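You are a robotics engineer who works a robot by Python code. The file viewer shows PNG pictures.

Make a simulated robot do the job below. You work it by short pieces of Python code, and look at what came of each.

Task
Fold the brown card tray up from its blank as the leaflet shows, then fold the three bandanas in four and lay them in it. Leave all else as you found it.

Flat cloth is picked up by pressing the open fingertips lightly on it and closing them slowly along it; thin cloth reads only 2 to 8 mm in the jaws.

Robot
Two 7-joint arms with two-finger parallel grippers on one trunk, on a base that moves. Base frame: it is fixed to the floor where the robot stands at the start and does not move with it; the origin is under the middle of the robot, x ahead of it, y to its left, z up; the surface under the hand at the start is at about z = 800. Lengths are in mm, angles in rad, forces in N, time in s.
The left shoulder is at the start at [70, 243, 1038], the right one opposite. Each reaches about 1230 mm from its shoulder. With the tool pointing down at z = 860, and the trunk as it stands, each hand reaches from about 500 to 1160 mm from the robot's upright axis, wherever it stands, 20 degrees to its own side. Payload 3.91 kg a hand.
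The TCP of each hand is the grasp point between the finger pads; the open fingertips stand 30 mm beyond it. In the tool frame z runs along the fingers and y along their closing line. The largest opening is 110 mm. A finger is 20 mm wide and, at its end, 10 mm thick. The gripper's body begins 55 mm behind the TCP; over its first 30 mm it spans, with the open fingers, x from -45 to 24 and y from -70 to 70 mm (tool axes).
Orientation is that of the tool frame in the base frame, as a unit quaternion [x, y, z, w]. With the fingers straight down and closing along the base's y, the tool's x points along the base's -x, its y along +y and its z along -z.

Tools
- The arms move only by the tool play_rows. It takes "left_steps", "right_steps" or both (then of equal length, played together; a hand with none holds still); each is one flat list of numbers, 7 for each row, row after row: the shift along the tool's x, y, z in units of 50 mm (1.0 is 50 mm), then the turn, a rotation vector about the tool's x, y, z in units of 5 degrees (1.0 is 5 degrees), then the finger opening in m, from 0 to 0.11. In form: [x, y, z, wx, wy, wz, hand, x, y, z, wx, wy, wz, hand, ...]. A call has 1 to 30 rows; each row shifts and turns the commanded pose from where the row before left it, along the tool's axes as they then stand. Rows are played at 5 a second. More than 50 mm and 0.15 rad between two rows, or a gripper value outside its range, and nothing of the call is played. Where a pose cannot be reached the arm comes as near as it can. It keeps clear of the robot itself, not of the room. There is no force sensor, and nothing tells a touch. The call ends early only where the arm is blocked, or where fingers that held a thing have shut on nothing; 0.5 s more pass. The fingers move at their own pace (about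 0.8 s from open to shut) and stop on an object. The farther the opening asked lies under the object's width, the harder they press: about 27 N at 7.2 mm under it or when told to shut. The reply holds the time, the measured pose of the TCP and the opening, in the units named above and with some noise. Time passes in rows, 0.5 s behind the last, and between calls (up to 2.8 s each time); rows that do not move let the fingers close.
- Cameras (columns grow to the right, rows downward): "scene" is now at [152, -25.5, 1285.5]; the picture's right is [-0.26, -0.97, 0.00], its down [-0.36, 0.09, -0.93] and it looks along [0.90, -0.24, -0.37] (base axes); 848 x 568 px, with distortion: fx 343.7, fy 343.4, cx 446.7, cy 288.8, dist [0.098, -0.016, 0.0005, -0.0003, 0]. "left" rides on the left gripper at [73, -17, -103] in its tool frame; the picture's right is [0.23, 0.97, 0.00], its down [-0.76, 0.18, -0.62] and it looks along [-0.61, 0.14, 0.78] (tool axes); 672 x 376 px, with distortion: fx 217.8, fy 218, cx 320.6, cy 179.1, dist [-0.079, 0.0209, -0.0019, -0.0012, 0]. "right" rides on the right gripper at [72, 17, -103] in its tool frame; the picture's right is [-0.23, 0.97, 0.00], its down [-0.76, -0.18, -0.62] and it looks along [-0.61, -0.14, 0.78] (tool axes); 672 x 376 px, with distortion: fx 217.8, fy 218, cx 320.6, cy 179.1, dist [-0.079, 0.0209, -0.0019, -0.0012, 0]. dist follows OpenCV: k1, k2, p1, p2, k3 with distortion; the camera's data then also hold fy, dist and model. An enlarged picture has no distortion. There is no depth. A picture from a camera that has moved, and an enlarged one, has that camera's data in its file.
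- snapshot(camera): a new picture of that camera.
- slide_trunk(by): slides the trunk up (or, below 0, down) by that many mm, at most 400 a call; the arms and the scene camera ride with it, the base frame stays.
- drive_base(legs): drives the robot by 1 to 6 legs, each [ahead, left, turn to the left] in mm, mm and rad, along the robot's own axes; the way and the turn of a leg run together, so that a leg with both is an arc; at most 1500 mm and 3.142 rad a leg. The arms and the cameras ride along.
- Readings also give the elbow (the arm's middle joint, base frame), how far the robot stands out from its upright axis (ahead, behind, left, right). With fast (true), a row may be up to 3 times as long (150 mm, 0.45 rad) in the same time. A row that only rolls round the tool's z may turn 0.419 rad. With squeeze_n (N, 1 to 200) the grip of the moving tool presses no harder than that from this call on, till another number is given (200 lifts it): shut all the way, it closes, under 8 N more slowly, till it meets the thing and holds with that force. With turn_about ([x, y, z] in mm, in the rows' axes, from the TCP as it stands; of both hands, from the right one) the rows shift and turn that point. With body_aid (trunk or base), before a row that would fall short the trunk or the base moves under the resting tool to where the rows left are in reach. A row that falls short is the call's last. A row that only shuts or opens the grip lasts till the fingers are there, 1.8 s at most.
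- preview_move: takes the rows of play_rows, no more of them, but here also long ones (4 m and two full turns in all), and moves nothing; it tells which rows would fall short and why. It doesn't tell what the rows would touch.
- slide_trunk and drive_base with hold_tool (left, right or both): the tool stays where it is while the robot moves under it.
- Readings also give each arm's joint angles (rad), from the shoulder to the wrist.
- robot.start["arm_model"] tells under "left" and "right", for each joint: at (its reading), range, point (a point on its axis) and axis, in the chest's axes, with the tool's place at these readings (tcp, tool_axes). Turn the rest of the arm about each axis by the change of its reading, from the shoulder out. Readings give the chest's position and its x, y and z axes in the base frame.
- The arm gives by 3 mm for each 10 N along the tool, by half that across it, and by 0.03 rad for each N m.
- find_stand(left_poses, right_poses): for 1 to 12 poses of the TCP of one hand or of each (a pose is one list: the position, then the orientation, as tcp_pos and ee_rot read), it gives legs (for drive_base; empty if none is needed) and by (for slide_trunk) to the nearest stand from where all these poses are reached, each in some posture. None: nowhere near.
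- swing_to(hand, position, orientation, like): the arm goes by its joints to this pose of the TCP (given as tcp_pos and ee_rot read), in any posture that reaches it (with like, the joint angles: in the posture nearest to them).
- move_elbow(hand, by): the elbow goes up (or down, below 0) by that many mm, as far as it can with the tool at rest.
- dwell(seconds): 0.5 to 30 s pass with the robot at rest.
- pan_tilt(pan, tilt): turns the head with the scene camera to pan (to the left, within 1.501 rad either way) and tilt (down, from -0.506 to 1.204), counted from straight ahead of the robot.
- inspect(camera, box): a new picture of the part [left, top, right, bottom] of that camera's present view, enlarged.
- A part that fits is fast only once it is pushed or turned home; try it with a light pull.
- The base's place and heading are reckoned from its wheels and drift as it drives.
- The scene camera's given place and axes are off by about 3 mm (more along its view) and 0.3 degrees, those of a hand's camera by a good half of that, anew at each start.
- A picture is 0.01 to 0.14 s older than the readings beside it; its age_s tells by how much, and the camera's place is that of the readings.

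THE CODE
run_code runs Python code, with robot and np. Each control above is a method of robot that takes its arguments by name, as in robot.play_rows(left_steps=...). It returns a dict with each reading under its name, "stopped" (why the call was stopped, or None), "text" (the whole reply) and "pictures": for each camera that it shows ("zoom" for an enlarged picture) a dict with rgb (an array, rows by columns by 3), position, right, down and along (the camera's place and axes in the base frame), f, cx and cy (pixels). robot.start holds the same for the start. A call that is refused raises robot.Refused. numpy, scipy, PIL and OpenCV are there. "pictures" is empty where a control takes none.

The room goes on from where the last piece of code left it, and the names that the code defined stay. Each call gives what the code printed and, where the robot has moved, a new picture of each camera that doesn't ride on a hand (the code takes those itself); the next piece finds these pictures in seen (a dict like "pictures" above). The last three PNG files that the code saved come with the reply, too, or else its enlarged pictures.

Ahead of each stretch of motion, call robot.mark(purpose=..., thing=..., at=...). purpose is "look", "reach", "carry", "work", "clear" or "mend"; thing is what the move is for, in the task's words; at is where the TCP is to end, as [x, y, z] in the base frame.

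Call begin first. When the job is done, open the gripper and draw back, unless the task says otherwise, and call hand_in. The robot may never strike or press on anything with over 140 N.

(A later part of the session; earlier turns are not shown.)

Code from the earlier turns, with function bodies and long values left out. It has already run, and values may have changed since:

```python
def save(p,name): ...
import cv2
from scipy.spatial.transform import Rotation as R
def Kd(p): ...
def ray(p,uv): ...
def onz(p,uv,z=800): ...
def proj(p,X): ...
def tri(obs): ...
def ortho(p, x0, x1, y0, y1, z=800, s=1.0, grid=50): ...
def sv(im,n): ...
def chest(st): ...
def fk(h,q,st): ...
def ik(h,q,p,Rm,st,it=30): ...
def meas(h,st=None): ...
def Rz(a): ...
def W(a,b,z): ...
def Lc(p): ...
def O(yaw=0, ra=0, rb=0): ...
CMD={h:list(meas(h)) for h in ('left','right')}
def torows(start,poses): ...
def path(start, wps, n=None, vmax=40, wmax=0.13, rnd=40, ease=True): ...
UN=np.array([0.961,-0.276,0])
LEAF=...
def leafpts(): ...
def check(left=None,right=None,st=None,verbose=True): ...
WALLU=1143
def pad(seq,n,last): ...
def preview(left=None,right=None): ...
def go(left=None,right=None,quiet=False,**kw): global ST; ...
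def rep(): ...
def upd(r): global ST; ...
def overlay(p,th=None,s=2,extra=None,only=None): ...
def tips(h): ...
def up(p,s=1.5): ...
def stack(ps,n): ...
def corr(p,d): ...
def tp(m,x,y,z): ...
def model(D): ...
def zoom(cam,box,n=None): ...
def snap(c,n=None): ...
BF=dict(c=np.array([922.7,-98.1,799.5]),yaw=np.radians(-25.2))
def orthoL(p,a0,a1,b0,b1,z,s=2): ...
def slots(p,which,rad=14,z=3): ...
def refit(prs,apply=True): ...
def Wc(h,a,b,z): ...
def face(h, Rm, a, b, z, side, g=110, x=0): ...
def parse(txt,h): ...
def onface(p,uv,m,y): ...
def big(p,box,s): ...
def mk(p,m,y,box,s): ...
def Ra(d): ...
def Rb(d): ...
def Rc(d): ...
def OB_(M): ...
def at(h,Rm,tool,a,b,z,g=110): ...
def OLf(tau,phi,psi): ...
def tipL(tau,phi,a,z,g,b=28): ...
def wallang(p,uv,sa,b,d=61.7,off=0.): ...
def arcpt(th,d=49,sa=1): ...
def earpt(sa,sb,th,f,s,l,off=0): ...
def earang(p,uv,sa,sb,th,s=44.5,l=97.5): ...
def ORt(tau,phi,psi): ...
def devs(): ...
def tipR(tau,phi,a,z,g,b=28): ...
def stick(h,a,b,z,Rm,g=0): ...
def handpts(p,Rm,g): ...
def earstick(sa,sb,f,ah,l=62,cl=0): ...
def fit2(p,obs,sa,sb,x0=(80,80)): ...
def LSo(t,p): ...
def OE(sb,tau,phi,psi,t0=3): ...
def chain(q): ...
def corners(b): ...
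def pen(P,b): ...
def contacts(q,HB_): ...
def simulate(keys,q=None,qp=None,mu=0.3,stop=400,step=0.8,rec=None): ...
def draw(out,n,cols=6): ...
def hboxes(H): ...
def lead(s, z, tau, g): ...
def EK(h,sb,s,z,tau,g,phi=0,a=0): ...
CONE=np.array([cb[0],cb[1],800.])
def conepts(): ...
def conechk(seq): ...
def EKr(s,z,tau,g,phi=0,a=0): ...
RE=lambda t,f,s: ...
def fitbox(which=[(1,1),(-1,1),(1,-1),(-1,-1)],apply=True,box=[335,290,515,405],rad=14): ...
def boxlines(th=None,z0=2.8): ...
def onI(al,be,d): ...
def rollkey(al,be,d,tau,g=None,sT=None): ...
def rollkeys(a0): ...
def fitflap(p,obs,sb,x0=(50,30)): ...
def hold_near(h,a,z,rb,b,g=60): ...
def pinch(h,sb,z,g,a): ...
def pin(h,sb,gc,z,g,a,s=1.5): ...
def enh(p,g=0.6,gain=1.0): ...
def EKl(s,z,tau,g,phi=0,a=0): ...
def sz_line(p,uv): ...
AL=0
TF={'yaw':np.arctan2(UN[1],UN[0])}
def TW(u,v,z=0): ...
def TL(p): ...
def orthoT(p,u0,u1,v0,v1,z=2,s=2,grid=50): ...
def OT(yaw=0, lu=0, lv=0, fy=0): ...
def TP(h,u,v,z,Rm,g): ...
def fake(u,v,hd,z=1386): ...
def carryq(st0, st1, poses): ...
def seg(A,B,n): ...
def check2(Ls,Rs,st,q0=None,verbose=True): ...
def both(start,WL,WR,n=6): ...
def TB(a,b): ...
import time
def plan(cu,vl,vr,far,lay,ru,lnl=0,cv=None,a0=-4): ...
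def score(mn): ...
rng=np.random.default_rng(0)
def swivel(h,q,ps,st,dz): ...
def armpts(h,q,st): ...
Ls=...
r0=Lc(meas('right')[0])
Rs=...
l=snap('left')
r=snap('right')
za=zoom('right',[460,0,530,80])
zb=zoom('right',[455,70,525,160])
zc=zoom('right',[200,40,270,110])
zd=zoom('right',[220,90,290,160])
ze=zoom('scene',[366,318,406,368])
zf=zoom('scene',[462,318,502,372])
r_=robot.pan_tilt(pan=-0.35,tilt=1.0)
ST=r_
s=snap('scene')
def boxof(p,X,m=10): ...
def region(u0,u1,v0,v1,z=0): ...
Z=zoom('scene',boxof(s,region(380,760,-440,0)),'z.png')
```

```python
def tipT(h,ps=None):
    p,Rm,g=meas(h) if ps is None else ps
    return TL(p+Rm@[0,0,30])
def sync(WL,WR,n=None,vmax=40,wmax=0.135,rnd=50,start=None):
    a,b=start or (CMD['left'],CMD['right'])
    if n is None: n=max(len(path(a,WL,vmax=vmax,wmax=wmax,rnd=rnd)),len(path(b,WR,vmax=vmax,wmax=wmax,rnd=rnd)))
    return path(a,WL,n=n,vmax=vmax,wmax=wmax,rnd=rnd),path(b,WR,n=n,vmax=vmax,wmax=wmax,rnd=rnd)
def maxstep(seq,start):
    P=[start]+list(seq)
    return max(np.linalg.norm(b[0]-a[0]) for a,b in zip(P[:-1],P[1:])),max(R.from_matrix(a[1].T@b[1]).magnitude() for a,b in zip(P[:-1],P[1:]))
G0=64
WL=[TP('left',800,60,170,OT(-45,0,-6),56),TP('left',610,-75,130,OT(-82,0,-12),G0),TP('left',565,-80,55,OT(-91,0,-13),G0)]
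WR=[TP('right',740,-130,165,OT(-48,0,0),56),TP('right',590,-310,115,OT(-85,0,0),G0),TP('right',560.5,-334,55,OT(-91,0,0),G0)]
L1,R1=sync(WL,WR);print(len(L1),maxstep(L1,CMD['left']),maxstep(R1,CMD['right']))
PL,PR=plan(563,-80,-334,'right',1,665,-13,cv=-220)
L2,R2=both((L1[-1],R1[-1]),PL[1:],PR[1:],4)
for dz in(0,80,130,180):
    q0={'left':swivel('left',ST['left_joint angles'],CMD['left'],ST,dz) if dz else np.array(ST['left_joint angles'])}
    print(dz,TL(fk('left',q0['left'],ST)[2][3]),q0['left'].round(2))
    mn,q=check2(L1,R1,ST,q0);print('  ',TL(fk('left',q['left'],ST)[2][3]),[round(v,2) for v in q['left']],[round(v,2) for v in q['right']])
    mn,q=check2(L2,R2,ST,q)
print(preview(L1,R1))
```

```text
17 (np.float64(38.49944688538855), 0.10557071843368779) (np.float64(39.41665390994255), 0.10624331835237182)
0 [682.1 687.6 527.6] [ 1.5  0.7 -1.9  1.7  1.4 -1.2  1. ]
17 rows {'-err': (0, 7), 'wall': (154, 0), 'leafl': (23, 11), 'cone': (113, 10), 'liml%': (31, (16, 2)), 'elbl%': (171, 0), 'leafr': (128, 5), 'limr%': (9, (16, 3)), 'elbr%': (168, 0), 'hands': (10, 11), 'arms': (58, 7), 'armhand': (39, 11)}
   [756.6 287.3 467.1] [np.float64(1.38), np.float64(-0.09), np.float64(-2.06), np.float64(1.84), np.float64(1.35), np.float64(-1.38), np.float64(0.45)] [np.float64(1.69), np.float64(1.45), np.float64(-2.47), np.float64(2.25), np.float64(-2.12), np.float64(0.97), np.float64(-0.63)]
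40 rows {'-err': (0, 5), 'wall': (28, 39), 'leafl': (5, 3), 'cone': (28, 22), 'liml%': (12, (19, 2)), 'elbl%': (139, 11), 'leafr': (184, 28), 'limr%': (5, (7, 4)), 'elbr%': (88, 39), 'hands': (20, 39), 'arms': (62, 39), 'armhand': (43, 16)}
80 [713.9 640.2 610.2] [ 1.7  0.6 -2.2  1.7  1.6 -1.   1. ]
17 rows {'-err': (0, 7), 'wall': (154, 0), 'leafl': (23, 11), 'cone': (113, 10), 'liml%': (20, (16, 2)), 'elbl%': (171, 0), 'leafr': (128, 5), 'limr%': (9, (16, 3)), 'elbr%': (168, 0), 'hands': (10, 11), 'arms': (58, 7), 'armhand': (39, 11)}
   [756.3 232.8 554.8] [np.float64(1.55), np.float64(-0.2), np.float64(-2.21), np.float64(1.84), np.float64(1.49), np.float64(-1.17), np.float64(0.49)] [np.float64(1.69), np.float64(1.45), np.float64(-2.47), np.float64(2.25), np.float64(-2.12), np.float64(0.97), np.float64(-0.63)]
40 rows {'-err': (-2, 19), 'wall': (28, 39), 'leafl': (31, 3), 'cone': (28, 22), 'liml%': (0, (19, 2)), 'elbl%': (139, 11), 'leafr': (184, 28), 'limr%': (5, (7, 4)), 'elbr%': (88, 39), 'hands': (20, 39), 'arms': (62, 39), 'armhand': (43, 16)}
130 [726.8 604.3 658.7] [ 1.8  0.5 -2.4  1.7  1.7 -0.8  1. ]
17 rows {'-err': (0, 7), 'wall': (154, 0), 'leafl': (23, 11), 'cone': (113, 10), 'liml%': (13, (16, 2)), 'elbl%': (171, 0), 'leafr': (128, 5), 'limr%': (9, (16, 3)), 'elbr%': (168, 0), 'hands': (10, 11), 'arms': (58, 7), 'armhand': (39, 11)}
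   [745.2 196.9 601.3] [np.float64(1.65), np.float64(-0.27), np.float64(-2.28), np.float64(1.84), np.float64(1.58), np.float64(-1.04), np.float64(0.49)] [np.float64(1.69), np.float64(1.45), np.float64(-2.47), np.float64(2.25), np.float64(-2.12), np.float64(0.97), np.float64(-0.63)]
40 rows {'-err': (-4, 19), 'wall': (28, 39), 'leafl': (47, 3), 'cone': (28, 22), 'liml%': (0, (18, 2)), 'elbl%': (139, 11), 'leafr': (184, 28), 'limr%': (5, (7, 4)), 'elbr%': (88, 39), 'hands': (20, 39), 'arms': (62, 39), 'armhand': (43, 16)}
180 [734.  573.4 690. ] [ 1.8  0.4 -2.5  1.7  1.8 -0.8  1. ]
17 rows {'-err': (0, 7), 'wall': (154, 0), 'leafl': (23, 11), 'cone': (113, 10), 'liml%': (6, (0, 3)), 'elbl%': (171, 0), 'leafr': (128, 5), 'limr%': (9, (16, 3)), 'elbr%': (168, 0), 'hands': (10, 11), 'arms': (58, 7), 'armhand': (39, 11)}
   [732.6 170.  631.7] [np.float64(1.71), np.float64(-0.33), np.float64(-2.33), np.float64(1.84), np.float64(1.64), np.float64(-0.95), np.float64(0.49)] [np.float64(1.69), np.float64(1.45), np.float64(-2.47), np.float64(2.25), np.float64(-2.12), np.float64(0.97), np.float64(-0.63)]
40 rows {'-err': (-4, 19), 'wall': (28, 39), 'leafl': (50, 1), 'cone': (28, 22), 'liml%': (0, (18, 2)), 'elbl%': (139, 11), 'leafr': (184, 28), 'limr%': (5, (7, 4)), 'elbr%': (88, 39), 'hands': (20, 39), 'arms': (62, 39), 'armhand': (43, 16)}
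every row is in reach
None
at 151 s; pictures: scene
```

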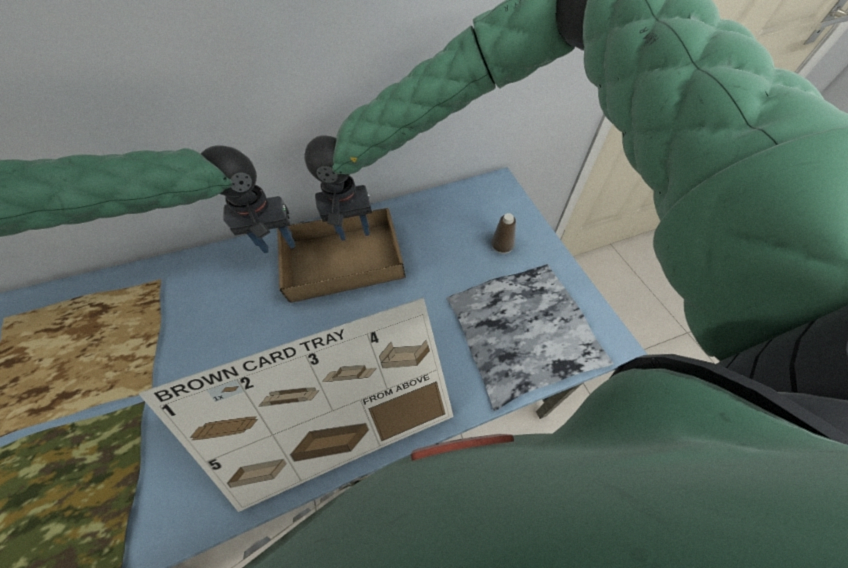

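```python
print('foot',[TL(x) for x in onz(Z,[[437,498],[548,410]],20)])
print(robot.start['stands out'])
def score2(mn):
    return min(mn['leafl'],mn['leafr'],mn['arms']+15,mn['armhand']+15,mn['liml%']*3,mn['limr%']*3+15,mn['elbl%']-20,mn['elbr%']-20)+mn['-err']*0.3
res=[];t0=time.time()
while time.time()-t0<55:
    stand=(rng.uniform(60,160),rng.uniform(0,200),rng.uniform(-28,0),rng.choice([1386,1386,1330,1440]));far=rng.choice(['left','right']);lay=rng.choice([1,-1]);dz=rng.choice([60,120])
    st=fake(*stand);WL,WR=plan(563,-80,-334,far,lay,665,-13,cv=-220)
    s0=carryq(ST,st,{h:CMD[h] for h in CMD})
    q0={'left':swivel('left',ST['left_joint angles'],CMD['left'],ST,dz)}
    Ls,Rs=both((s0['left'],s0['right']),WL[:1],WR[:1],3);_,q=check2(Ls,Rs,st,q0,verbose=False)
    Ls,Rs=both((WL[0],WR[0]),WL[1:],WR[1:],2)
    mn,_=check2(Ls,Rs,st,q,verbose=False);res.append((round(score2(mn)),np.round(stand).tolist(),str(far),int(lay),int(dz),{k:round(float(v)) for k,v in mn.items()}))
res.sort(key=lambda r:-r[0]);print(len(res))
for r_ in res[:12]:print(r_)
```

```text
foot [array([ 442.9, -383.2, -780. ]), array([ 497.9, -627.7, -780. ])]
[870.0, 270.0, 670.0, 800.0]
314
(38, [72.0, 156.0, -22.0, 1330.0], 'left', -1, 120, {'-err': 0, 'wall': 22, 'leafl': 47, 'cone': 29, 'liml%': 22, 'elbl%': 118, 'leafr': 66, 'limr%': 8, 'elbr%': 120, 'hands': 17, 'arms': 28, 'armhand': 25})
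(32, [62.0, 198.0, -20.0, 1386.0], 'left', -1, 120, {'-err': 0, 'wall': 22, 'leafl': 41, 'cone': 29, 'liml%': 22, 'elbl%': 95, 'leafr': 66, 'limr%': 6, 'elbr%': 121, 'hands': 17, 'arms': 32, 'armhand': 28})
(25, [75.0, 179.0, -21.0, 1330.0], 'left', -1, 60, {'-err': 0, 'wall': 22, 'leafl': 25, 'cone': 29, 'liml%': 37, 'elbl%': 115, 'leafr': 66, 'limr%': 11, 'elbr%': 125, 'hands': 17, 'arms': 30, 'armhand': 29})
(25, [76.0, 81.0, -18.0, 1330.0], 'left', -1, 60, {'-err': 0, 'wall': 22, 'leafl': 29, 'cone': 29, 'liml%': 30, 'elbl%': 123, 'leafr': 66, 'limr%': 3, 'elbr%': 113, 'hands': 17, 'arms': 16, 'armhand': 10})
(21, [84.0, 99.0, -15.0, 1386.0], 'left', -1, 60, {'-err': 0, 'wall': 22, 'leafl': 31, 'cone': 29, 'liml%': 30, 'elbl%': 111, 'leafr': 66, 'limr%': 2, 'elbr%': 118, 'hands': 17, 'arms': 22, 'armhand': 16})
(20, [69.0, 146.0, -16.0, 1330.0], 'left', -1, 60, {'-err': 0, 'wall': 22, 'leafl': 20, 'cone': 29, 'liml%': 37, 'elbl%': 109, 'leafr': 66, 'limr%': 7, 'elbr%': 126, 'hands': 17, 'arms': 21, 'armhand': 19})
(20, [84.0, 123.0, -22.0, 1330.0], 'left', -1, 120, {'-err': 0, 'wall': 22, 'leafl': 51, 'cone': 29, 'liml%': 19, 'elbl%': 128, 'leafr': 66, 'limr%': 2, 'elbr%': 117, 'hands': 17, 'arms': 27, 'armhand': 23})
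(19, [103.0, 184.0, -25.0, 1440.0], 'left', -1, 120, {'-err': 0, 'wall': 22, 'leafl': 51, 'cone': 29, 'liml%': 15, 'elbl%': 112, 'leafr': 66, 'limr%': 2, 'elbr%': 119, 'hands': 17, 'arms': 36, 'armhand': 33})
(19, [98.0, 158.0, -24.0, 1440.0], 'left', -1, 60, {'-err': 0, 'wall': 22, 'leafl': 44, 'cone': 29, 'liml%': 28, 'elbl%': 112, 'leafr': 66, 'limr%': 1, 'elbr%': 115, 'hands': 17, 'arms': 36, 'armhand': 33})
(18, [102.0, 56.0, -13.0, 1386.0], 'left', -1, 120, {'-err': 0, 'wall': 22, 'leafl': 51, 'cone': 29, 'liml%': 14, 'elbl%': 120, 'leafr': 66, 'limr%': 1, 'elbr%': 118, 'hands': 17, 'arms': 22, 'armhand': 11})
(18, [114.0, 163.0, -17.0, 1330.0], 'left', 1, 120, {'-err': 0, 'wall': 29, 'leafl': 49, 'cone': 29, 'liml%': 25, 'elbl%': 139, 'leafr': 102, 'limr%': 1, 'elbr%': 122, 'hands': 17, 'arms': 36, 'armhand': 16})
(17, [119.0, 81.0, -19.0, 1386.0], 'left', -1, 120, {'-err': 0, 'wall': 22, 'leafl': 51, 'cone': 29, 'liml%': 13, 'elbl%': 131, 'leafr': 66, 'limr%': 1, 'elbr%': 120, 'hands': 17, 'arms': 32, 'armhand': 24})
at 151 s; pictures: none, as the robot has not moved
```

```python
REF=dict(s=snap('scene'),Z=Z)
def basepose(st): x,y,h=st['robot x, y, heading'];return np.array([x,y,0.]),h
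def drive(legs):
    global ST
    p0,h0=basepose(ST);r=robot.drive_base(legs=legs);p1,h1=basepose(r);M=Rz(h1-h0)
    for h in CMD: CMD[h]=[p1+M@(CMD[h][0]-p0),M@CMD[h][1],CMD[h][2]]
    ST=r;print(r['stopped'],TL(p1)[:2],np.degrees(h1-TF['yaw']));repT()
def repT():
    for h in('left','right'):
        p,Rm,g=meas(h);d=(p-CMD[h][0])@Rz(TF['yaw']);e=np.degrees(R.from_matrix(Rm@CMD[h][1].T).as_rotvec()@Rz(TF['yaw']))
        print(h,'tip',tipT(h),'dev',d,'rot',e,'gap',g,'q',[round(v,2) for v in ST[h+'_joint angles']],'elb',TL(ST[h+'_elbow']).round())
    print('t',ST['t'],'chest',TL(ST['chest position']))
# clearance during the turn
for f in(0.33,0.66,1):
    st=fake(153-75*f,141+10*f,-1.8-20*f);s0=carryq(ST,st,{h:CMD[h] for h in CMD});check2([s0['left']],[s0['right']],st)
robot.mark(purpose='reach',thing='the grey bandana',at=list(map(float,s0['right'][0])))
drive([[-76,-5,-0.35]])
s=snap('scene')
Z=zoom('scene',boxof(s,region(380,760,-440,0)))
sv(orthoT(Z,360,780,-450,0,2,2),'t.png')
```

```text
1 rows {'-err': (0, 0), 'wall': (157, 0), 'leafl': (230, 0), 'cone': (239, 0), 'liml%': (66, (0, 3)), 'elbl%': (169, 0), 'leafr': (194, 0), 'limr%': (45, (0, 3)), 'elbr%': (163, 0), 'hands': (48, 0), 'arms': (78, 0), 'armhand': (76, 0)}
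1 rows {'-err': (0, 0), 'wall': (179, 0), 'leafl': (208, 0), 'cone': (154, 0), 'liml%': (66, (0, 3)), 'elbl%': (169, 0), 'leafr': (172, 0), 'limr%': (45, (0, 3)), 'elbr%': (163, 0), 'hands': (48, 0), 'arms': (78, 0), 'armhand': (76, 0)}
1 rows {'-err': (0, 0), 'wall': (213, 0), 'leafl': (173, 0), 'cone': (90, 0), 'liml%': (66, (0, 3)), 'elbl%': (169, 0), 'leafr': (161, 0), 'limr%': (45, (0, 3)), 'elbr%': (163, 0), 'hands': (48, 0), 'arms': (78, 0), 'armhand': (76, 0)}
None [ 78.7 149.5] -22.364062616190218
left tip [858.1  15.  112.7] dev [-2.2  2.3  2.6] rot [-0.1 -0.2 -0.1] gap 48.2 q [1.47, 0.69, -1.9, 1.72, 1.41, -1.19, 1.0] elb [761. 474. 530.]
right tip [ 775.4 -143.3  107.7] dev [-3.9  2.7  1.6] rot [-0.1  0.  -0.3] gap 48.0 q [1.62, 0.37, -2.12, 1.66, -1.59, 1.03, -1.77] elb [ 464. -450.  591.]
t 152.5 chest [ 93.2 147.5 586.4]
at 153 s; pictures: scene, t.png
```

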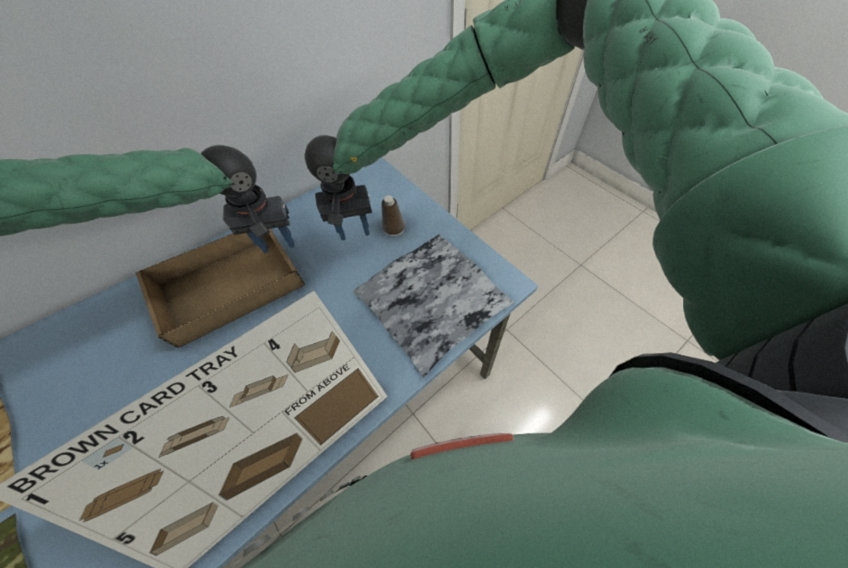

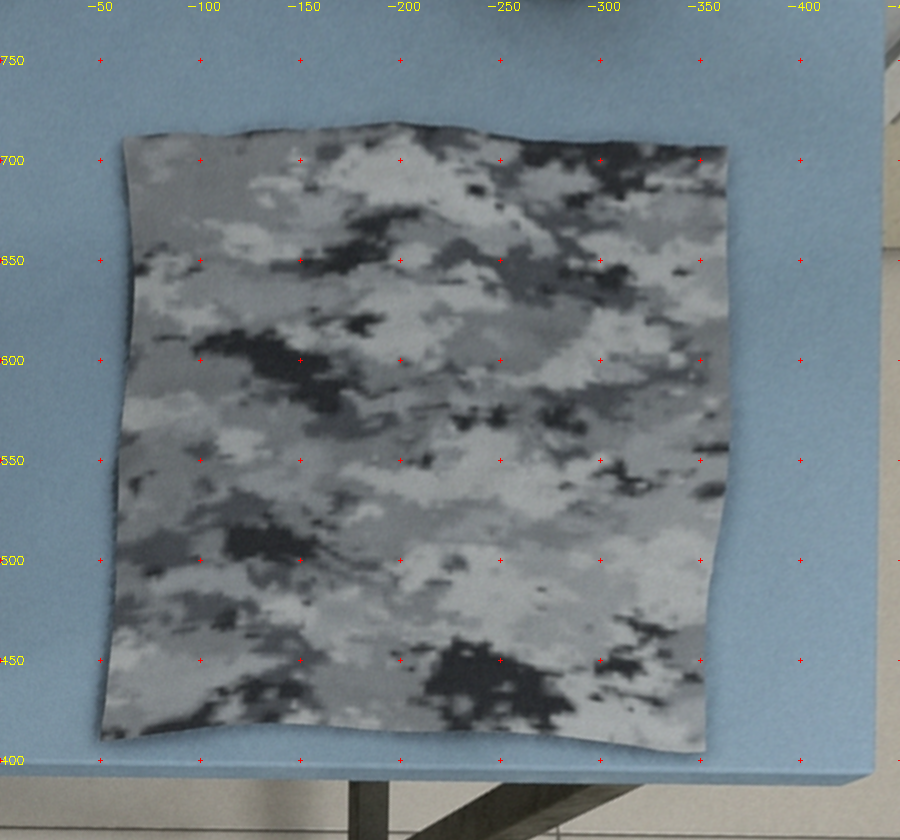

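```python
TF['o']=np.zeros(3)
def TW(u,v,z=0): return TF['o']+Rz(TF['yaw'])@np.array([u,v,z+800.])
def TL(p): return (np.array(p,float)-TF['o'])@Rz(TF['yaw'])-[0,0,800]
def orthoT(p,u0,u1,v0,v1,z=2,s=2,grid=50):
    U=u1-(np.arange(int((u1-u0)*s))+.5)/s;V=v1-(np.arange(int((v1-v0)*s))+.5)/s
    UU,VV=np.meshgrid(U,V,indexing='ij')
    X=np.stack([UU,VV,np.full_like(UU,z+800)],-1).reshape(-1,3)@Rz(TF['yaw']).T+TF['o']
    uv=proj(p,X).reshape(*UU.shape,2).astype(np.float32)
    im=np.ascontiguousarray(cv2.remap(p['rgb'],uv[...,0],uv[...,1],cv2.INTER_CUBIC))
    if grid:
        for u in range(int(np.ceil(u0/grid)*grid),int(u1)+1,grid):
            r_=int((u1-u)*s); cv2.putText(im,str(u),(0,r_+4),0,0.4,(255,255,0),1)
            for v in range(int(np.ceil(v0/grid)*grid),int(v1)+1,grid): cv2.drawMarker(im,(int((v1-v)*s),r_),(255,0,0),cv2.MARKER_CROSS,5,1)
        for v in range(int(np.ceil(v0/grid)*grid),int(v1)+1,grid): cv2.putText(im,str(v),(int((v1-v)*s)-14,10),0,0.4,(255,255,0),1)
    return im
def rereg(old,new):
    # old: table-frame coordinates of landmarks; new: where they now appear in the present table frame
    global CONE,UN,WALLU
    A=np.array([TW(*p[:2])[:2] for p in old]);B=np.array([TW(*p[:2])[:2] for p in new]);ma,mb=A.mean(0),B.mean(0)
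    H=(A-ma).T@(B-mb);t=np.arctan2(H[0,1]-H[1,0],H[0,0]+H[1,1]);M=Rz(t);d=np.r_[mb-M[:2,:2]@ma,0]
    print('turn %.2f'%np.degrees(t),'mean shift',mb-ma,'res',np.round(np.linalg.norm(A@M[:2,:2].T+d[:2]-B,axis=1),1))
    f=lambda p:M@np.array(p,float)+d
    TF['o']=f(TF['o']);TF['yaw']+=t;BF['c']=f(BF['c']);BF['yaw']+=t
    for k in LEAF: LEAF[k]=[f(p) for p in LEAF[k]]
    CONE=f(CONE);UN=Rz(TF['yaw'])[:,0];WALLU=1143+TF['o']@UN
print(CONE)
rereg([(714,-55),(711,-358),(411,-46),(408,-349)],[(711,-61),(707,-363),(410,-50),(404,-353)])
th=dict(F=90,N=90,eLF=90,eLN=90,eRF=90,eRN=90,L=90,R=90,Rs=90,Ri=90,Ls=90,Li=90)
Z=zoom('scene',[120,180,420,420]);sv(overlay(Z,th,1.5,extra=LEAF['top']+LEAF['bot']+[CONE+[0,0,124]],only=['F','N','L','R']),'o.png')
print(boxlines(th).keys())
```

```text
[ 713.3 -493.4  800. ]
turn -0.33 mean shift [-4.2 -3.7] res [0.9 0.6 1.1 0.2]
dict_keys(['slot11', 'slot1-1', 'slot-11', 'slot-1-1', 'F', 'eLF', 'eRF', 'N', 'eLN', 'eRN', 'pL', 'pLs', 'pLi', 'pR', 'pRs', 'pRi'])
at 153 s; pictures: o.png
```

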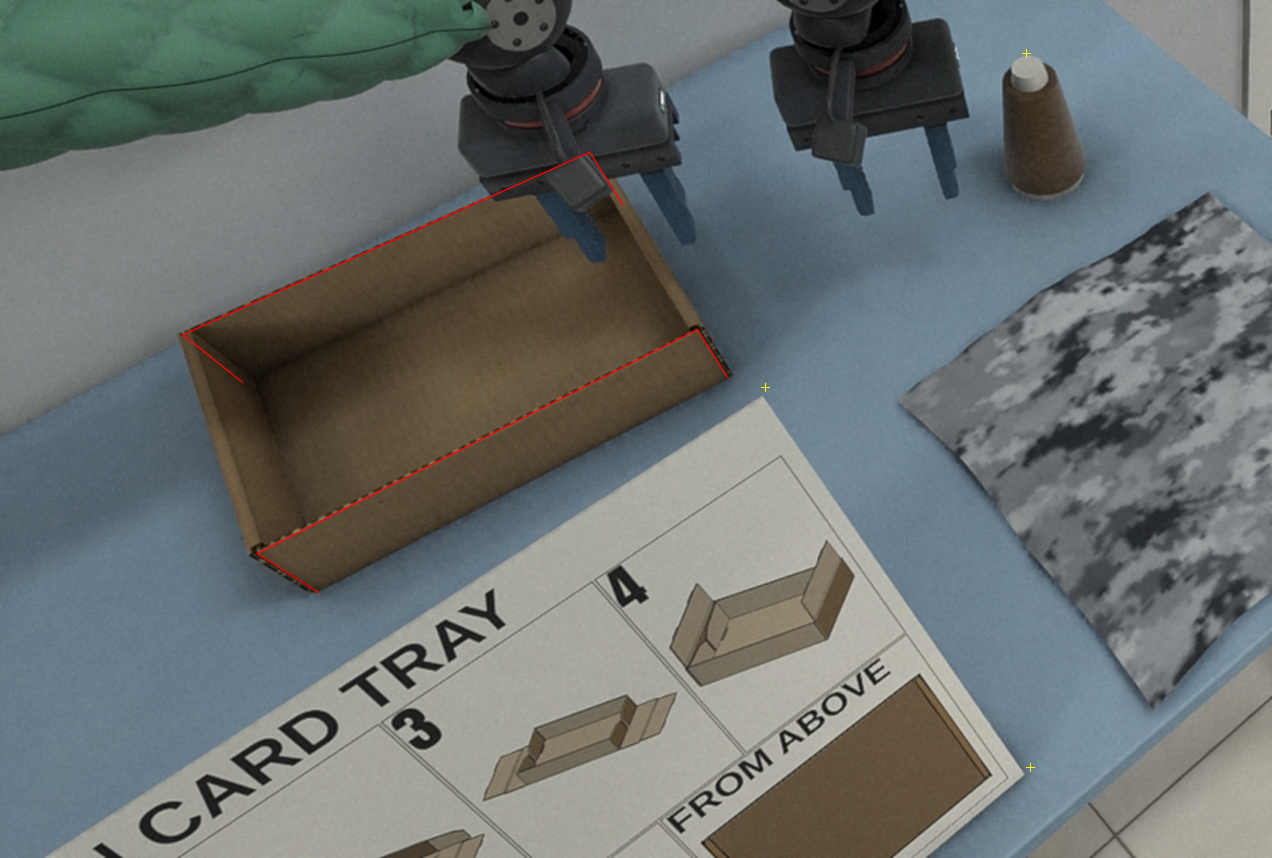

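```python
def elbow(h,by):
    global ST
    ST=robot.move_elbow(hand=h,by=by);print(ST['stopped']);repT()
DT={'left':np.array([-1.6,1.6,2.0]),'right':np.array([-2.0,1.8,1.7])}
WL=[TP('left',720,-55,135,OT(-55,0,-7),56),TP('left',590,-78,85,OT(-86,0,-12),G0),TP('left',565,-80,30,OT(-91,0,-12),G0)]
WR=[TP('right',665,-235,125,OT(-55,0,-4),56),TP('right',580,-325,80,OT(-86,0,-3),G0),TP('right',560.5,-334,30,OT(-91,0,0),G0)]
L1,R1=sync(WL,WR,vmax=35,rnd=40);print(len(L1),maxstep(L1,CMD['left']),maxstep(R1,CMD['right']))
q0={'left':swivel('left',ST['left_joint angles'],CMD['left'],ST,120)}
mn,q=check2(L1,R1,ST,q0)
if min(mn['leafl'],mn['hands'],mn['cone'])>20:
    robot.mark(purpose='reach',thing='the grey bandana',at=list(map(float,L1[-1][0])))
    elbow('left',120)
    mn,q=check2(L1,R1,ST)
    if min(mn['leafl'],mn['hands'],mn['cone'])>20:
        go(L1,R1,quiet=True);repT()
        l=snap('left');r=snap('right');stack([l,r],'lr.png')
        Z=zoom('scene',[300,130,580,400],'z.png')
```

```text
12 (np.float64(34.76141855949344), 0.13307717484722445) (np.float64(32.99547938322164), 0.12683803410832165)
12 rows {'-err': (0, 1), 'wall': (225, 0), 'leafl': (48, 11), 'cone': (86, 0), 'liml%': (19, (11, 3)), 'elbl%': (170, 0), 'leafr': (161, 0), 'limr%': (29, (11, 3)), 'elbr%': (166, 0), 'hands': (27, 5), 'arms': (78, 0), 'armhand': (53, 6)}
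None
left tip [860.1  21.9 112.2] dev [-1.8  2.6  2.1] rot [-0.1 -0.1  0. ] gap 48.2 q [1.75, 0.55, -2.31, 1.72, 1.63, -0.9, 1.02] elb [771. 417. 646.]
right tip [ 778.5 -136.7  107.3] dev [-3.3  3.3  1.2] rot [-0.1  0.  -0.3] gap 48.0 q [1.61, 0.37, -2.12, 1.66, -1.59, 1.03, -1.77] elb [ 470. -445.  591.]
t 153.9 chest [ 94.7 148.6 587. ]
12 rows {'-err': (0, 1), 'wall': (225, 0), 'leafl': (48, 11), 'cone': (86, 0), 'liml%': (23, (11, 3)), 'elbl%': (170, 0), 'leafr': (161, 0), 'limr%': (29, (11, 3)), 'elbr%': (166, 0), 'hands': (27, 5), 'arms': (78, 0), 'armhand': (53, 6)}
left tip [565.2 -79.7  29.9] dev [-1.5  1.8  1.9] rot [ 0.1 -0.1  0. ] gap 64.2 q [1.54, 0.21, -2.24, 1.91, 1.4, -1.13, 0.55] elb [762. 229. 547.]
right tip [ 557.9 -332.6   29.8] dev [-4.5  3.1  1.5] rot [ 0.1  0.2 -0.2] gap 63.0 q [1.5, 0.88, -2.17, 1.97, -1.92, 1.0, -0.73] elb [ 243. -603.  539.]
t 157.4 chest [ 91.2 145.3 586.7]
[(376, 672, 3), (376, 672, 3)]
at 157 s; pictures: scene, lr.png, z.png
```

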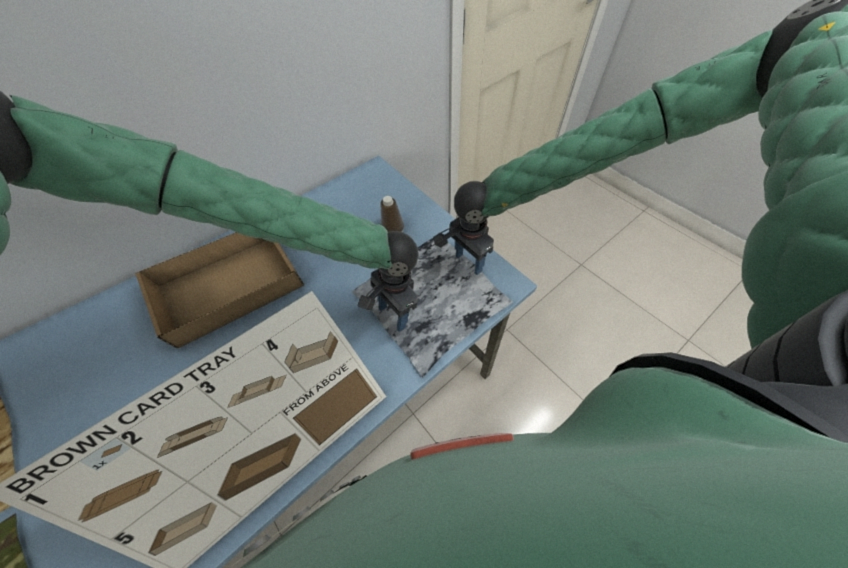

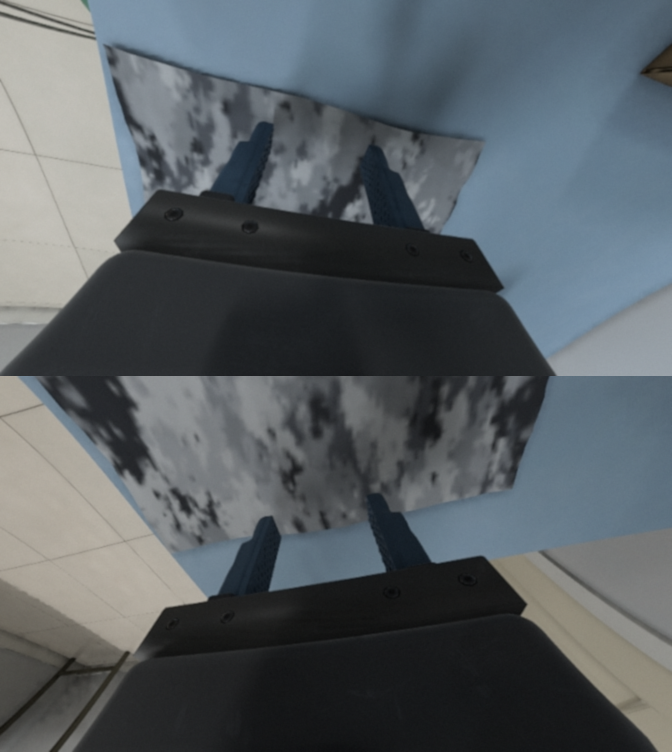

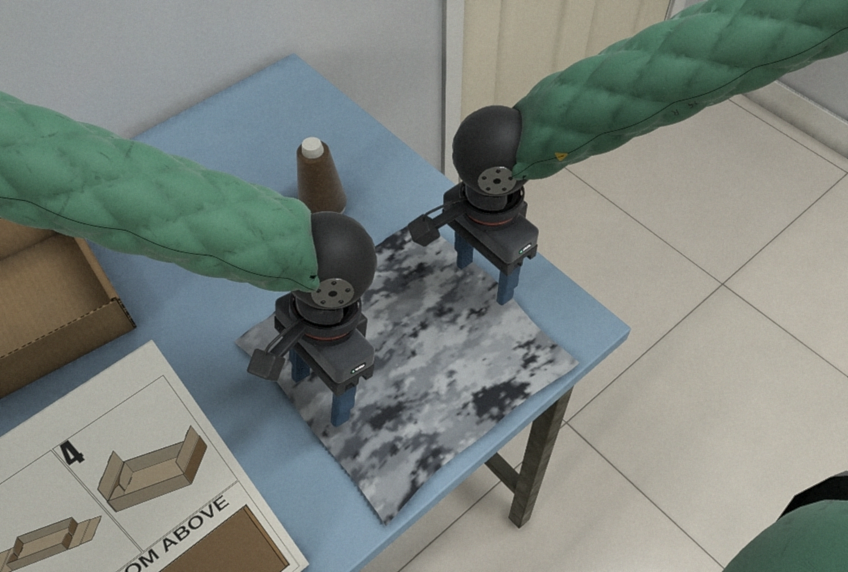

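```python
def freeDT():
    for h in DT: DT[h]=(meas(h)[0]-CMD[h][0])@Rz(TF['yaw'])
freeDT()
print('left cam',[TL(x) for x in onz(l,[[105,44],[484,139]],802)])
print('right cam',[TL(x) for x in onz(r,[[176,551-376],[512,489-376]],802)])
PLu,PRu=564.5,560.5
L2=[TP('left',PLu,-80,z,OT(-91,0,-12),G0) for z in(14,5,1.0)]
R2=[TP('right',PRu,-334,z,OT(-91,0,0),G0) for z in(13,3.5,-0.8)]
mn,q=check2(L2,R2,ST)
robot.mark(purpose='reach',thing='the grey bandana',at=list(map(float,L2[-1][0])))
go(L2,R2,quiet=True);repT()
```

```text
left cam [array([408.4, -44.1,   2. ]), array([707.6, -53.5,   2. ])]
right cam [array([ 410.2, -346.8,    2. ]), array([ 709.2, -357.5,    2. ])]
3 rows {'-err': (0, 2), 'wall': (319, 0), 'leafl': (35, 2), 'cone': (168, 2), 'liml%': (31, (2, 3)), 'elbl%': (184, 2), 'leafr': (276, 1), 'limr%': (39, (2, 3)), 'elbr%': (189, 2), 'hands': (65, 2), 'arms': (110, 2), 'armhand': (75, 0)}
left tip [564.7 -79.7   3. ] dev [-1.4  2.2  3.9] rot [-0.1 -0.3 -0.1] gap 64.2 q [1.48, 0.21, -2.23, 1.88, 1.35, -1.14, 0.54] elb [760. 231. 518.]
right tip [ 561.3 -334.1    1.5] dev [-3.7  3.   3.8] rot [ 0.   0.  -0.1] gap 63.0 q [1.45, 0.86, -2.17, 1.92, -1.94, 0.97, -0.73] elb [ 251. -598.  523.]
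t 158.4 chest [ 90.5 146.1 586.7]
at 158 s; pictures: scene
```

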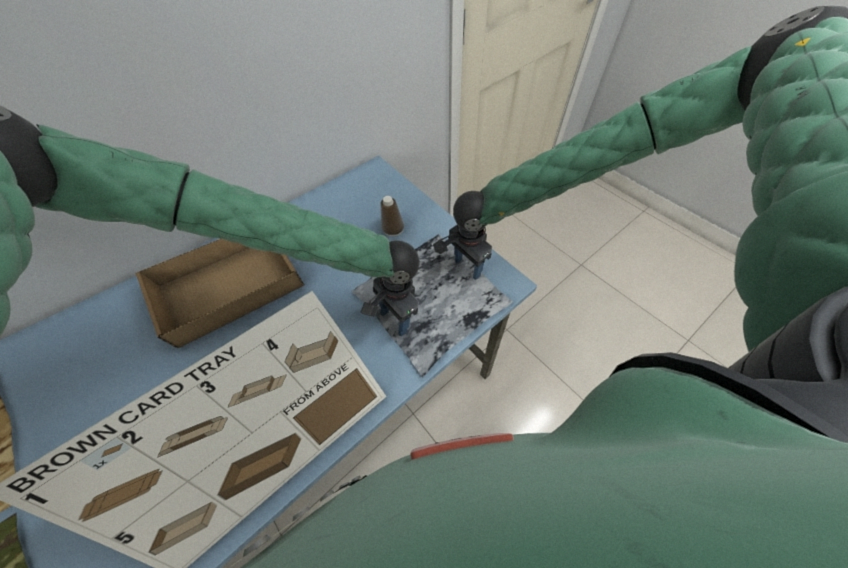

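```python
gs=[58,52,46,40,34,28,22,16,8,0,0]
def closing(h,gs): return [(CMD[h][0].copy(),CMD[h][1].copy(),g/1000) for g in gs]
robot.mark(purpose='work',thing='the grey bandana',at=list(map(float,CMD['left'][0])))
go(closing('left',gs),closing('right',gs),quiet=True);repT()
l=snap('left');r=snap('right');stack([l,r],'lr.png')
Z=zoom('scene',[345,215,525,385],'z.png')
```

```text
left tip [565.1 -80.    3. ] dev [-1.1  1.9  3.9] rot [-0.2 -0.5  0.2] gap 2.2 q [1.48, 0.21, -2.23, 1.88, 1.35, -1.14, 0.55] elb [760. 231. 517.]
right tip [ 561.2 -333.9    1.5] dev [-3.8  3.1  3.8] rot [ 0.3 -0.1 -0. ] gap 2.2 q [1.45, 0.86, -2.17, 1.92, -1.94, 0.96, -0.74] elb [ 250. -598.  522.]
t 161.3 chest [ 90.2 145.9 586.4]
[(376, 672, 3), (376, 672, 3)]
at 161 s; pictures: scene, lr.png, z.png
```

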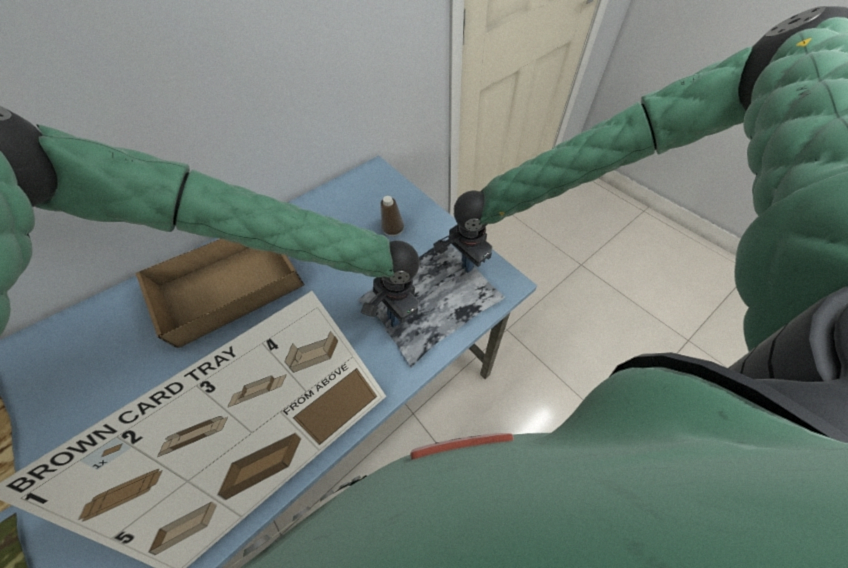

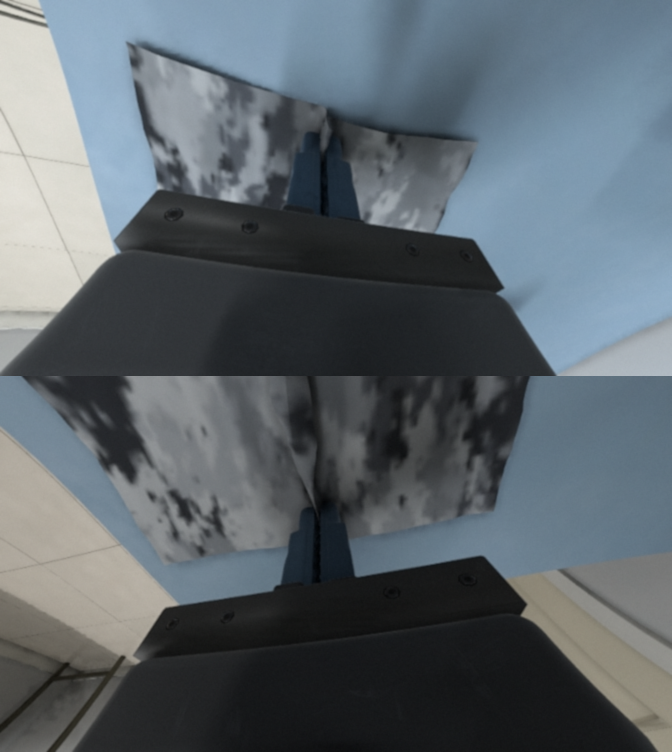

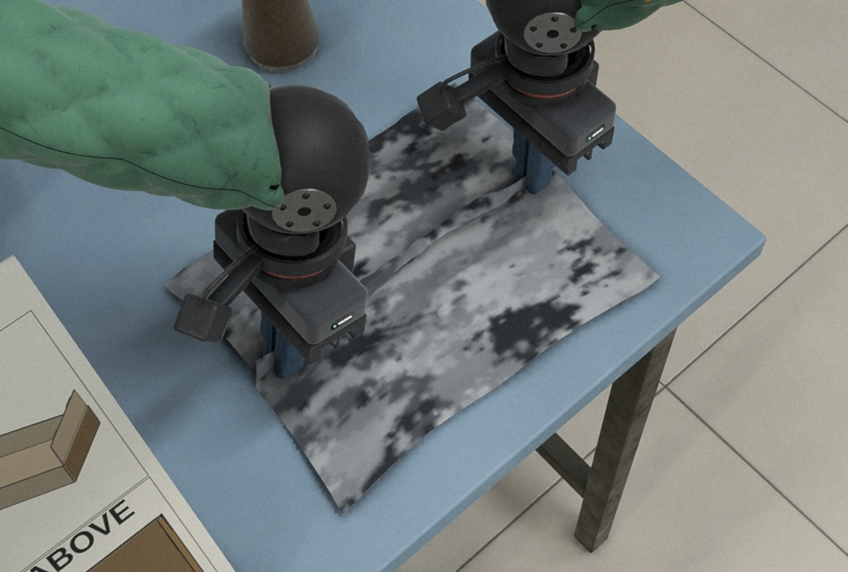

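```python
print('scene',[TL(x) for x in onz(Z,[[164,286],[341,511],[660,277]],802)])
print('left cam',[TL(x) for x in onz(l,[[127,42],[477,141]],802)])
print('right cam',[TL(x) for x in onz(r,[[163,562-376],[495,511-376]],802)])
a=zoom('left',[280,80,380,170]);b=zoom('right',[250,0,390,170])
sv(np.hstack([enh(a,.8),enh(b,.8)]),'z.png')
Z2=zoom('scene',[385,245,485,335],'z2.png')
```

```text
scene [array([680.7, -54.3,   2. ]), array([449.4, -42.3,   2. ]), array([ 429.4, -343.8,    2. ])]
left cam [array([443.9, -39.8,   2. ]), array([678.6, -53.1,   2. ])]
right cam [array([ 424.8, -340.2,    2. ]), array([ 681.7, -356.4,    2. ])]
at 161 s; pictures: z.png, z2.png
```

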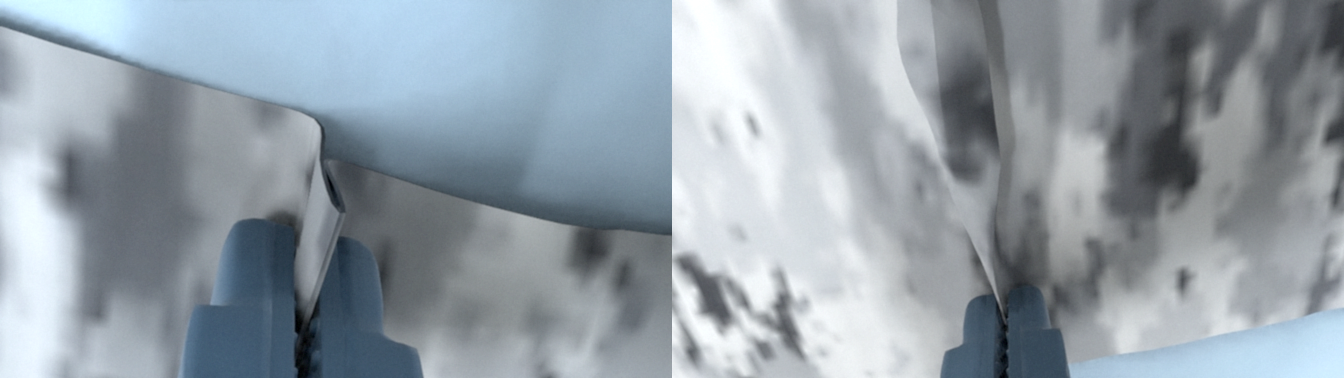

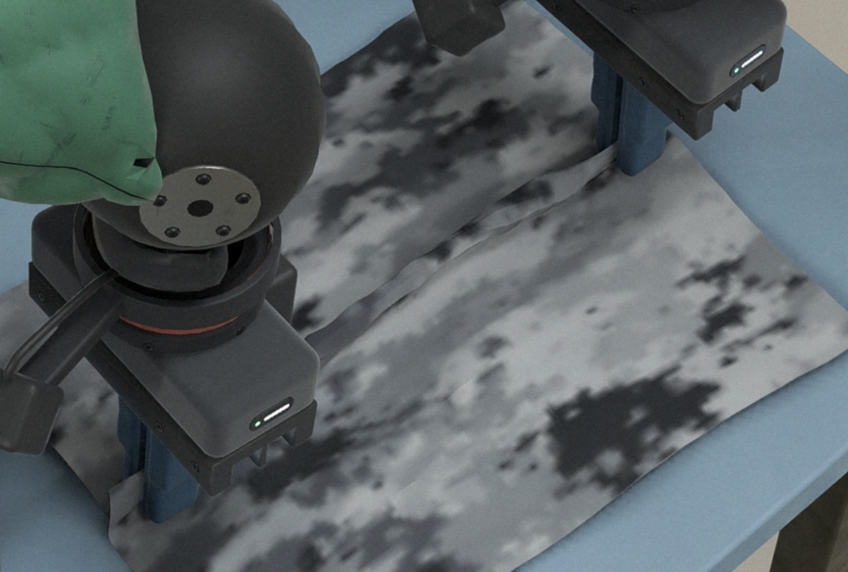

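```python
def pairLR(u,z,lu,g=0,dv=0): return TP('left',u+2,-80+dv,z,OT(-91,lu,-12),g),TP('right',u-2,-334+dv,z,OT(-91,lu,0),g)
W1=[pairLR(556,45,0),pairLR(520,120,0,0,-8),pairLR(497,150,0,0,-10)]
L3,R3=sync([w[0] for w in W1],[w[1] for w in W1],vmax=24,rnd=30)
mn,q=check2(L3,R3,ST)
robot.mark(purpose='work',thing='the grey bandana (first fold)',at=list(map(float,L3[-1][0])))
if min(mn['leafl'],mn['hands'],mn['cone'])>20:
    go(L3,R3,quiet=True);repT()
    l=snap('left');r=snap('right');stack([l,r],'lr.png')
    Z=zoom('scene',[365,200,565,400],'z.png')
```

```text
9 rows {'-err': (0, 6), 'wall': (316, 4), 'leafl': (37, 0), 'cone': (172, 0), 'liml%': (35, (0, 3)), 'elbl%': (186, 0), 'leafr': (276, 0), 'limr%': (34, (8, 4)), 'elbr%': (190, 0), 'hands': (65, 0), 'arms': (109, 2), 'armhand': (75, 8)}
left tip [499.1 -89.4 149.7] dev [-1.6  2.4  1.6] rot [-0.1 -0.5  0.2] gap 2.2 q [1.64, 0.2, -2.1, 2.1, 1.49, -1.25, 0.68] elb [761. 220. 606.]
right tip [ 494.9 -344.1  150.8] dev [-4.6  3.   2.3] rot [ 0.1  0.1 -0. ] gap 2.2 q [1.67, 1.07, -2.17, 2.2, -1.85, 1.14, -0.76] elb [ 146. -632.  596.]
t 163.6 chest [ 89.7 144.9 586.8]
[(376, 672, 3), (376, 672, 3)]
at 164 s; pictures: scene, lr.png, z.png
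```

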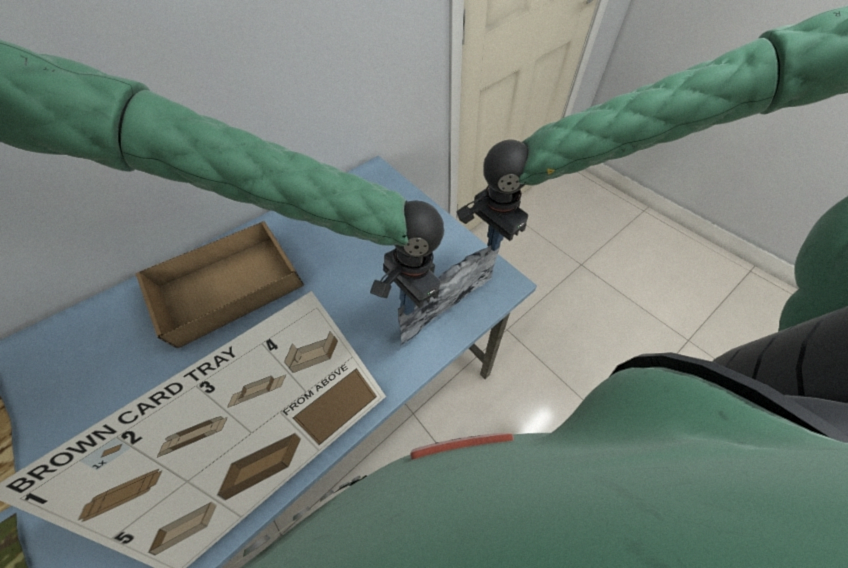

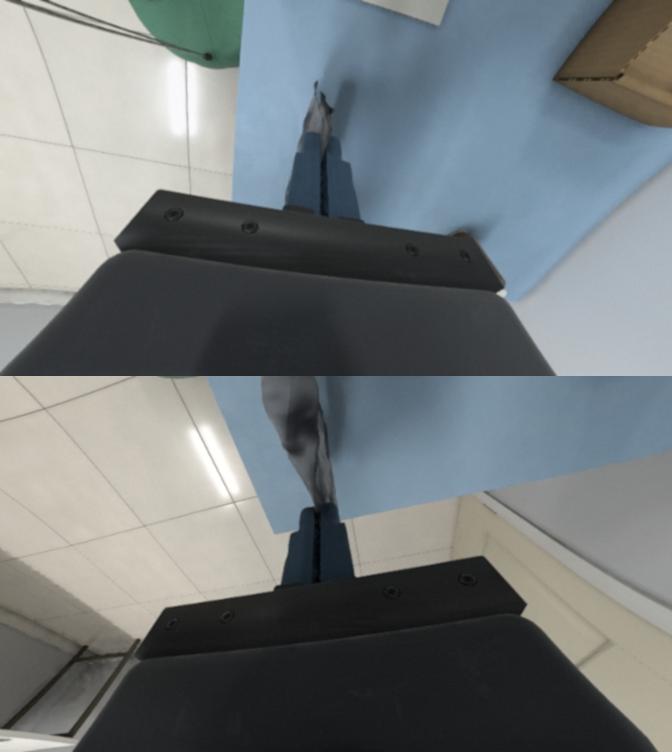

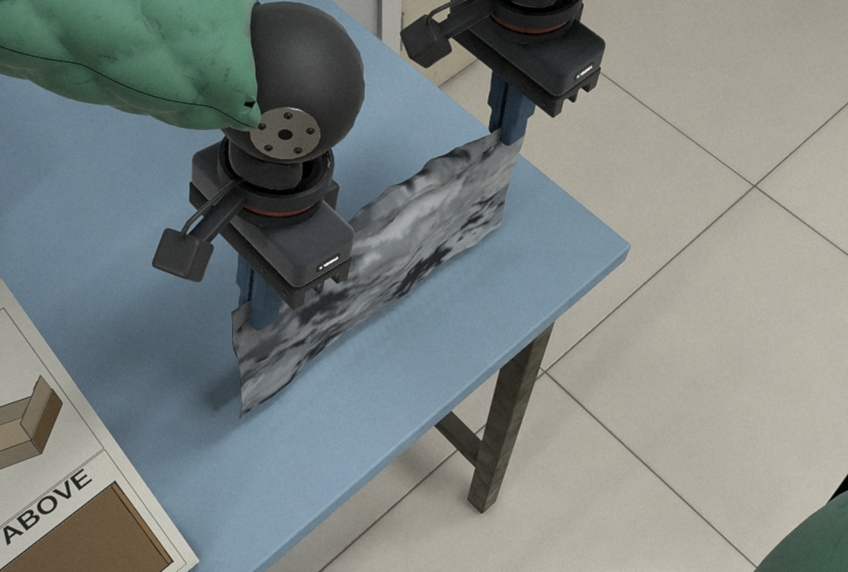

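```python
W2=[pairLR(512,128,3,0,-10),pairLR(545,106,10,0,-10),pairLR(600,58,25,0,-10),pairLR(646,11,36,0,-10)]
L4,R4=sync([w[0] for w in W2],[w[1] for w in W2],vmax=22,rnd=20)
mn,q=check2(L4,R4,ST);print([round(min(TL(handpts(*s_[-1]))[:,2]),1) for s_ in(L4,R4)])
robot.mark(purpose='work',thing='the grey bandana (first fold)',at=list(map(float,L4[-1][0])))
if min(mn['leafl'],mn['hands'])>20 and mn['cone']>15:
    go(L4,R4,quiet=True);repT()
    l=snap('left');r=snap('right');stack([l,r],'lr.png')
    Z=zoom('scene',[345,200,525,370],'z.png')
    sv(orthoT(Z,440,780,-450,0,2,2),'t.png')
```

```text
12 rows {'-err': (0, 3), 'wall': (291, 11), 'leafl': (59, 3), 'cone': (28, 11), 'liml%': (46, (1, 3)), 'elbl%': (144, 11), 'leafr': (286, 4), 'limr%': (37, (0, 4)), 'elbr%': (134, 11), 'hands': (65, 1), 'arms': (110, 0), 'armhand': (75, 0)}
[np.float64(1.4), np.float64(3.5)]
left tip [648.1 -89.8  11.3] dev [-1.4  2.1  2.2] rot [-0.1 -0.2  0.1] gap 2.2 q [1.32, 0.35, -1.99, 1.49, 2.0, -1.31, -0.21] elb [757. 307. 444.]
right tip [ 643.7 -344.1   11.6] dev [-4.8  3.   2.1] rot [ 0.1 -0.2 -0.3] gap 2.2 q [1.43, 0.54, -2.13, 1.4, -1.3, 1.48, -1.13] elb [ 398. -507.  500.]
t 167.4 chest [ 93.9 146.4 586. ]
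[(376, 672, 3), (376, 672, 3)]
at 167 s; pictures: scene, lr.png, z.png, t.png
```

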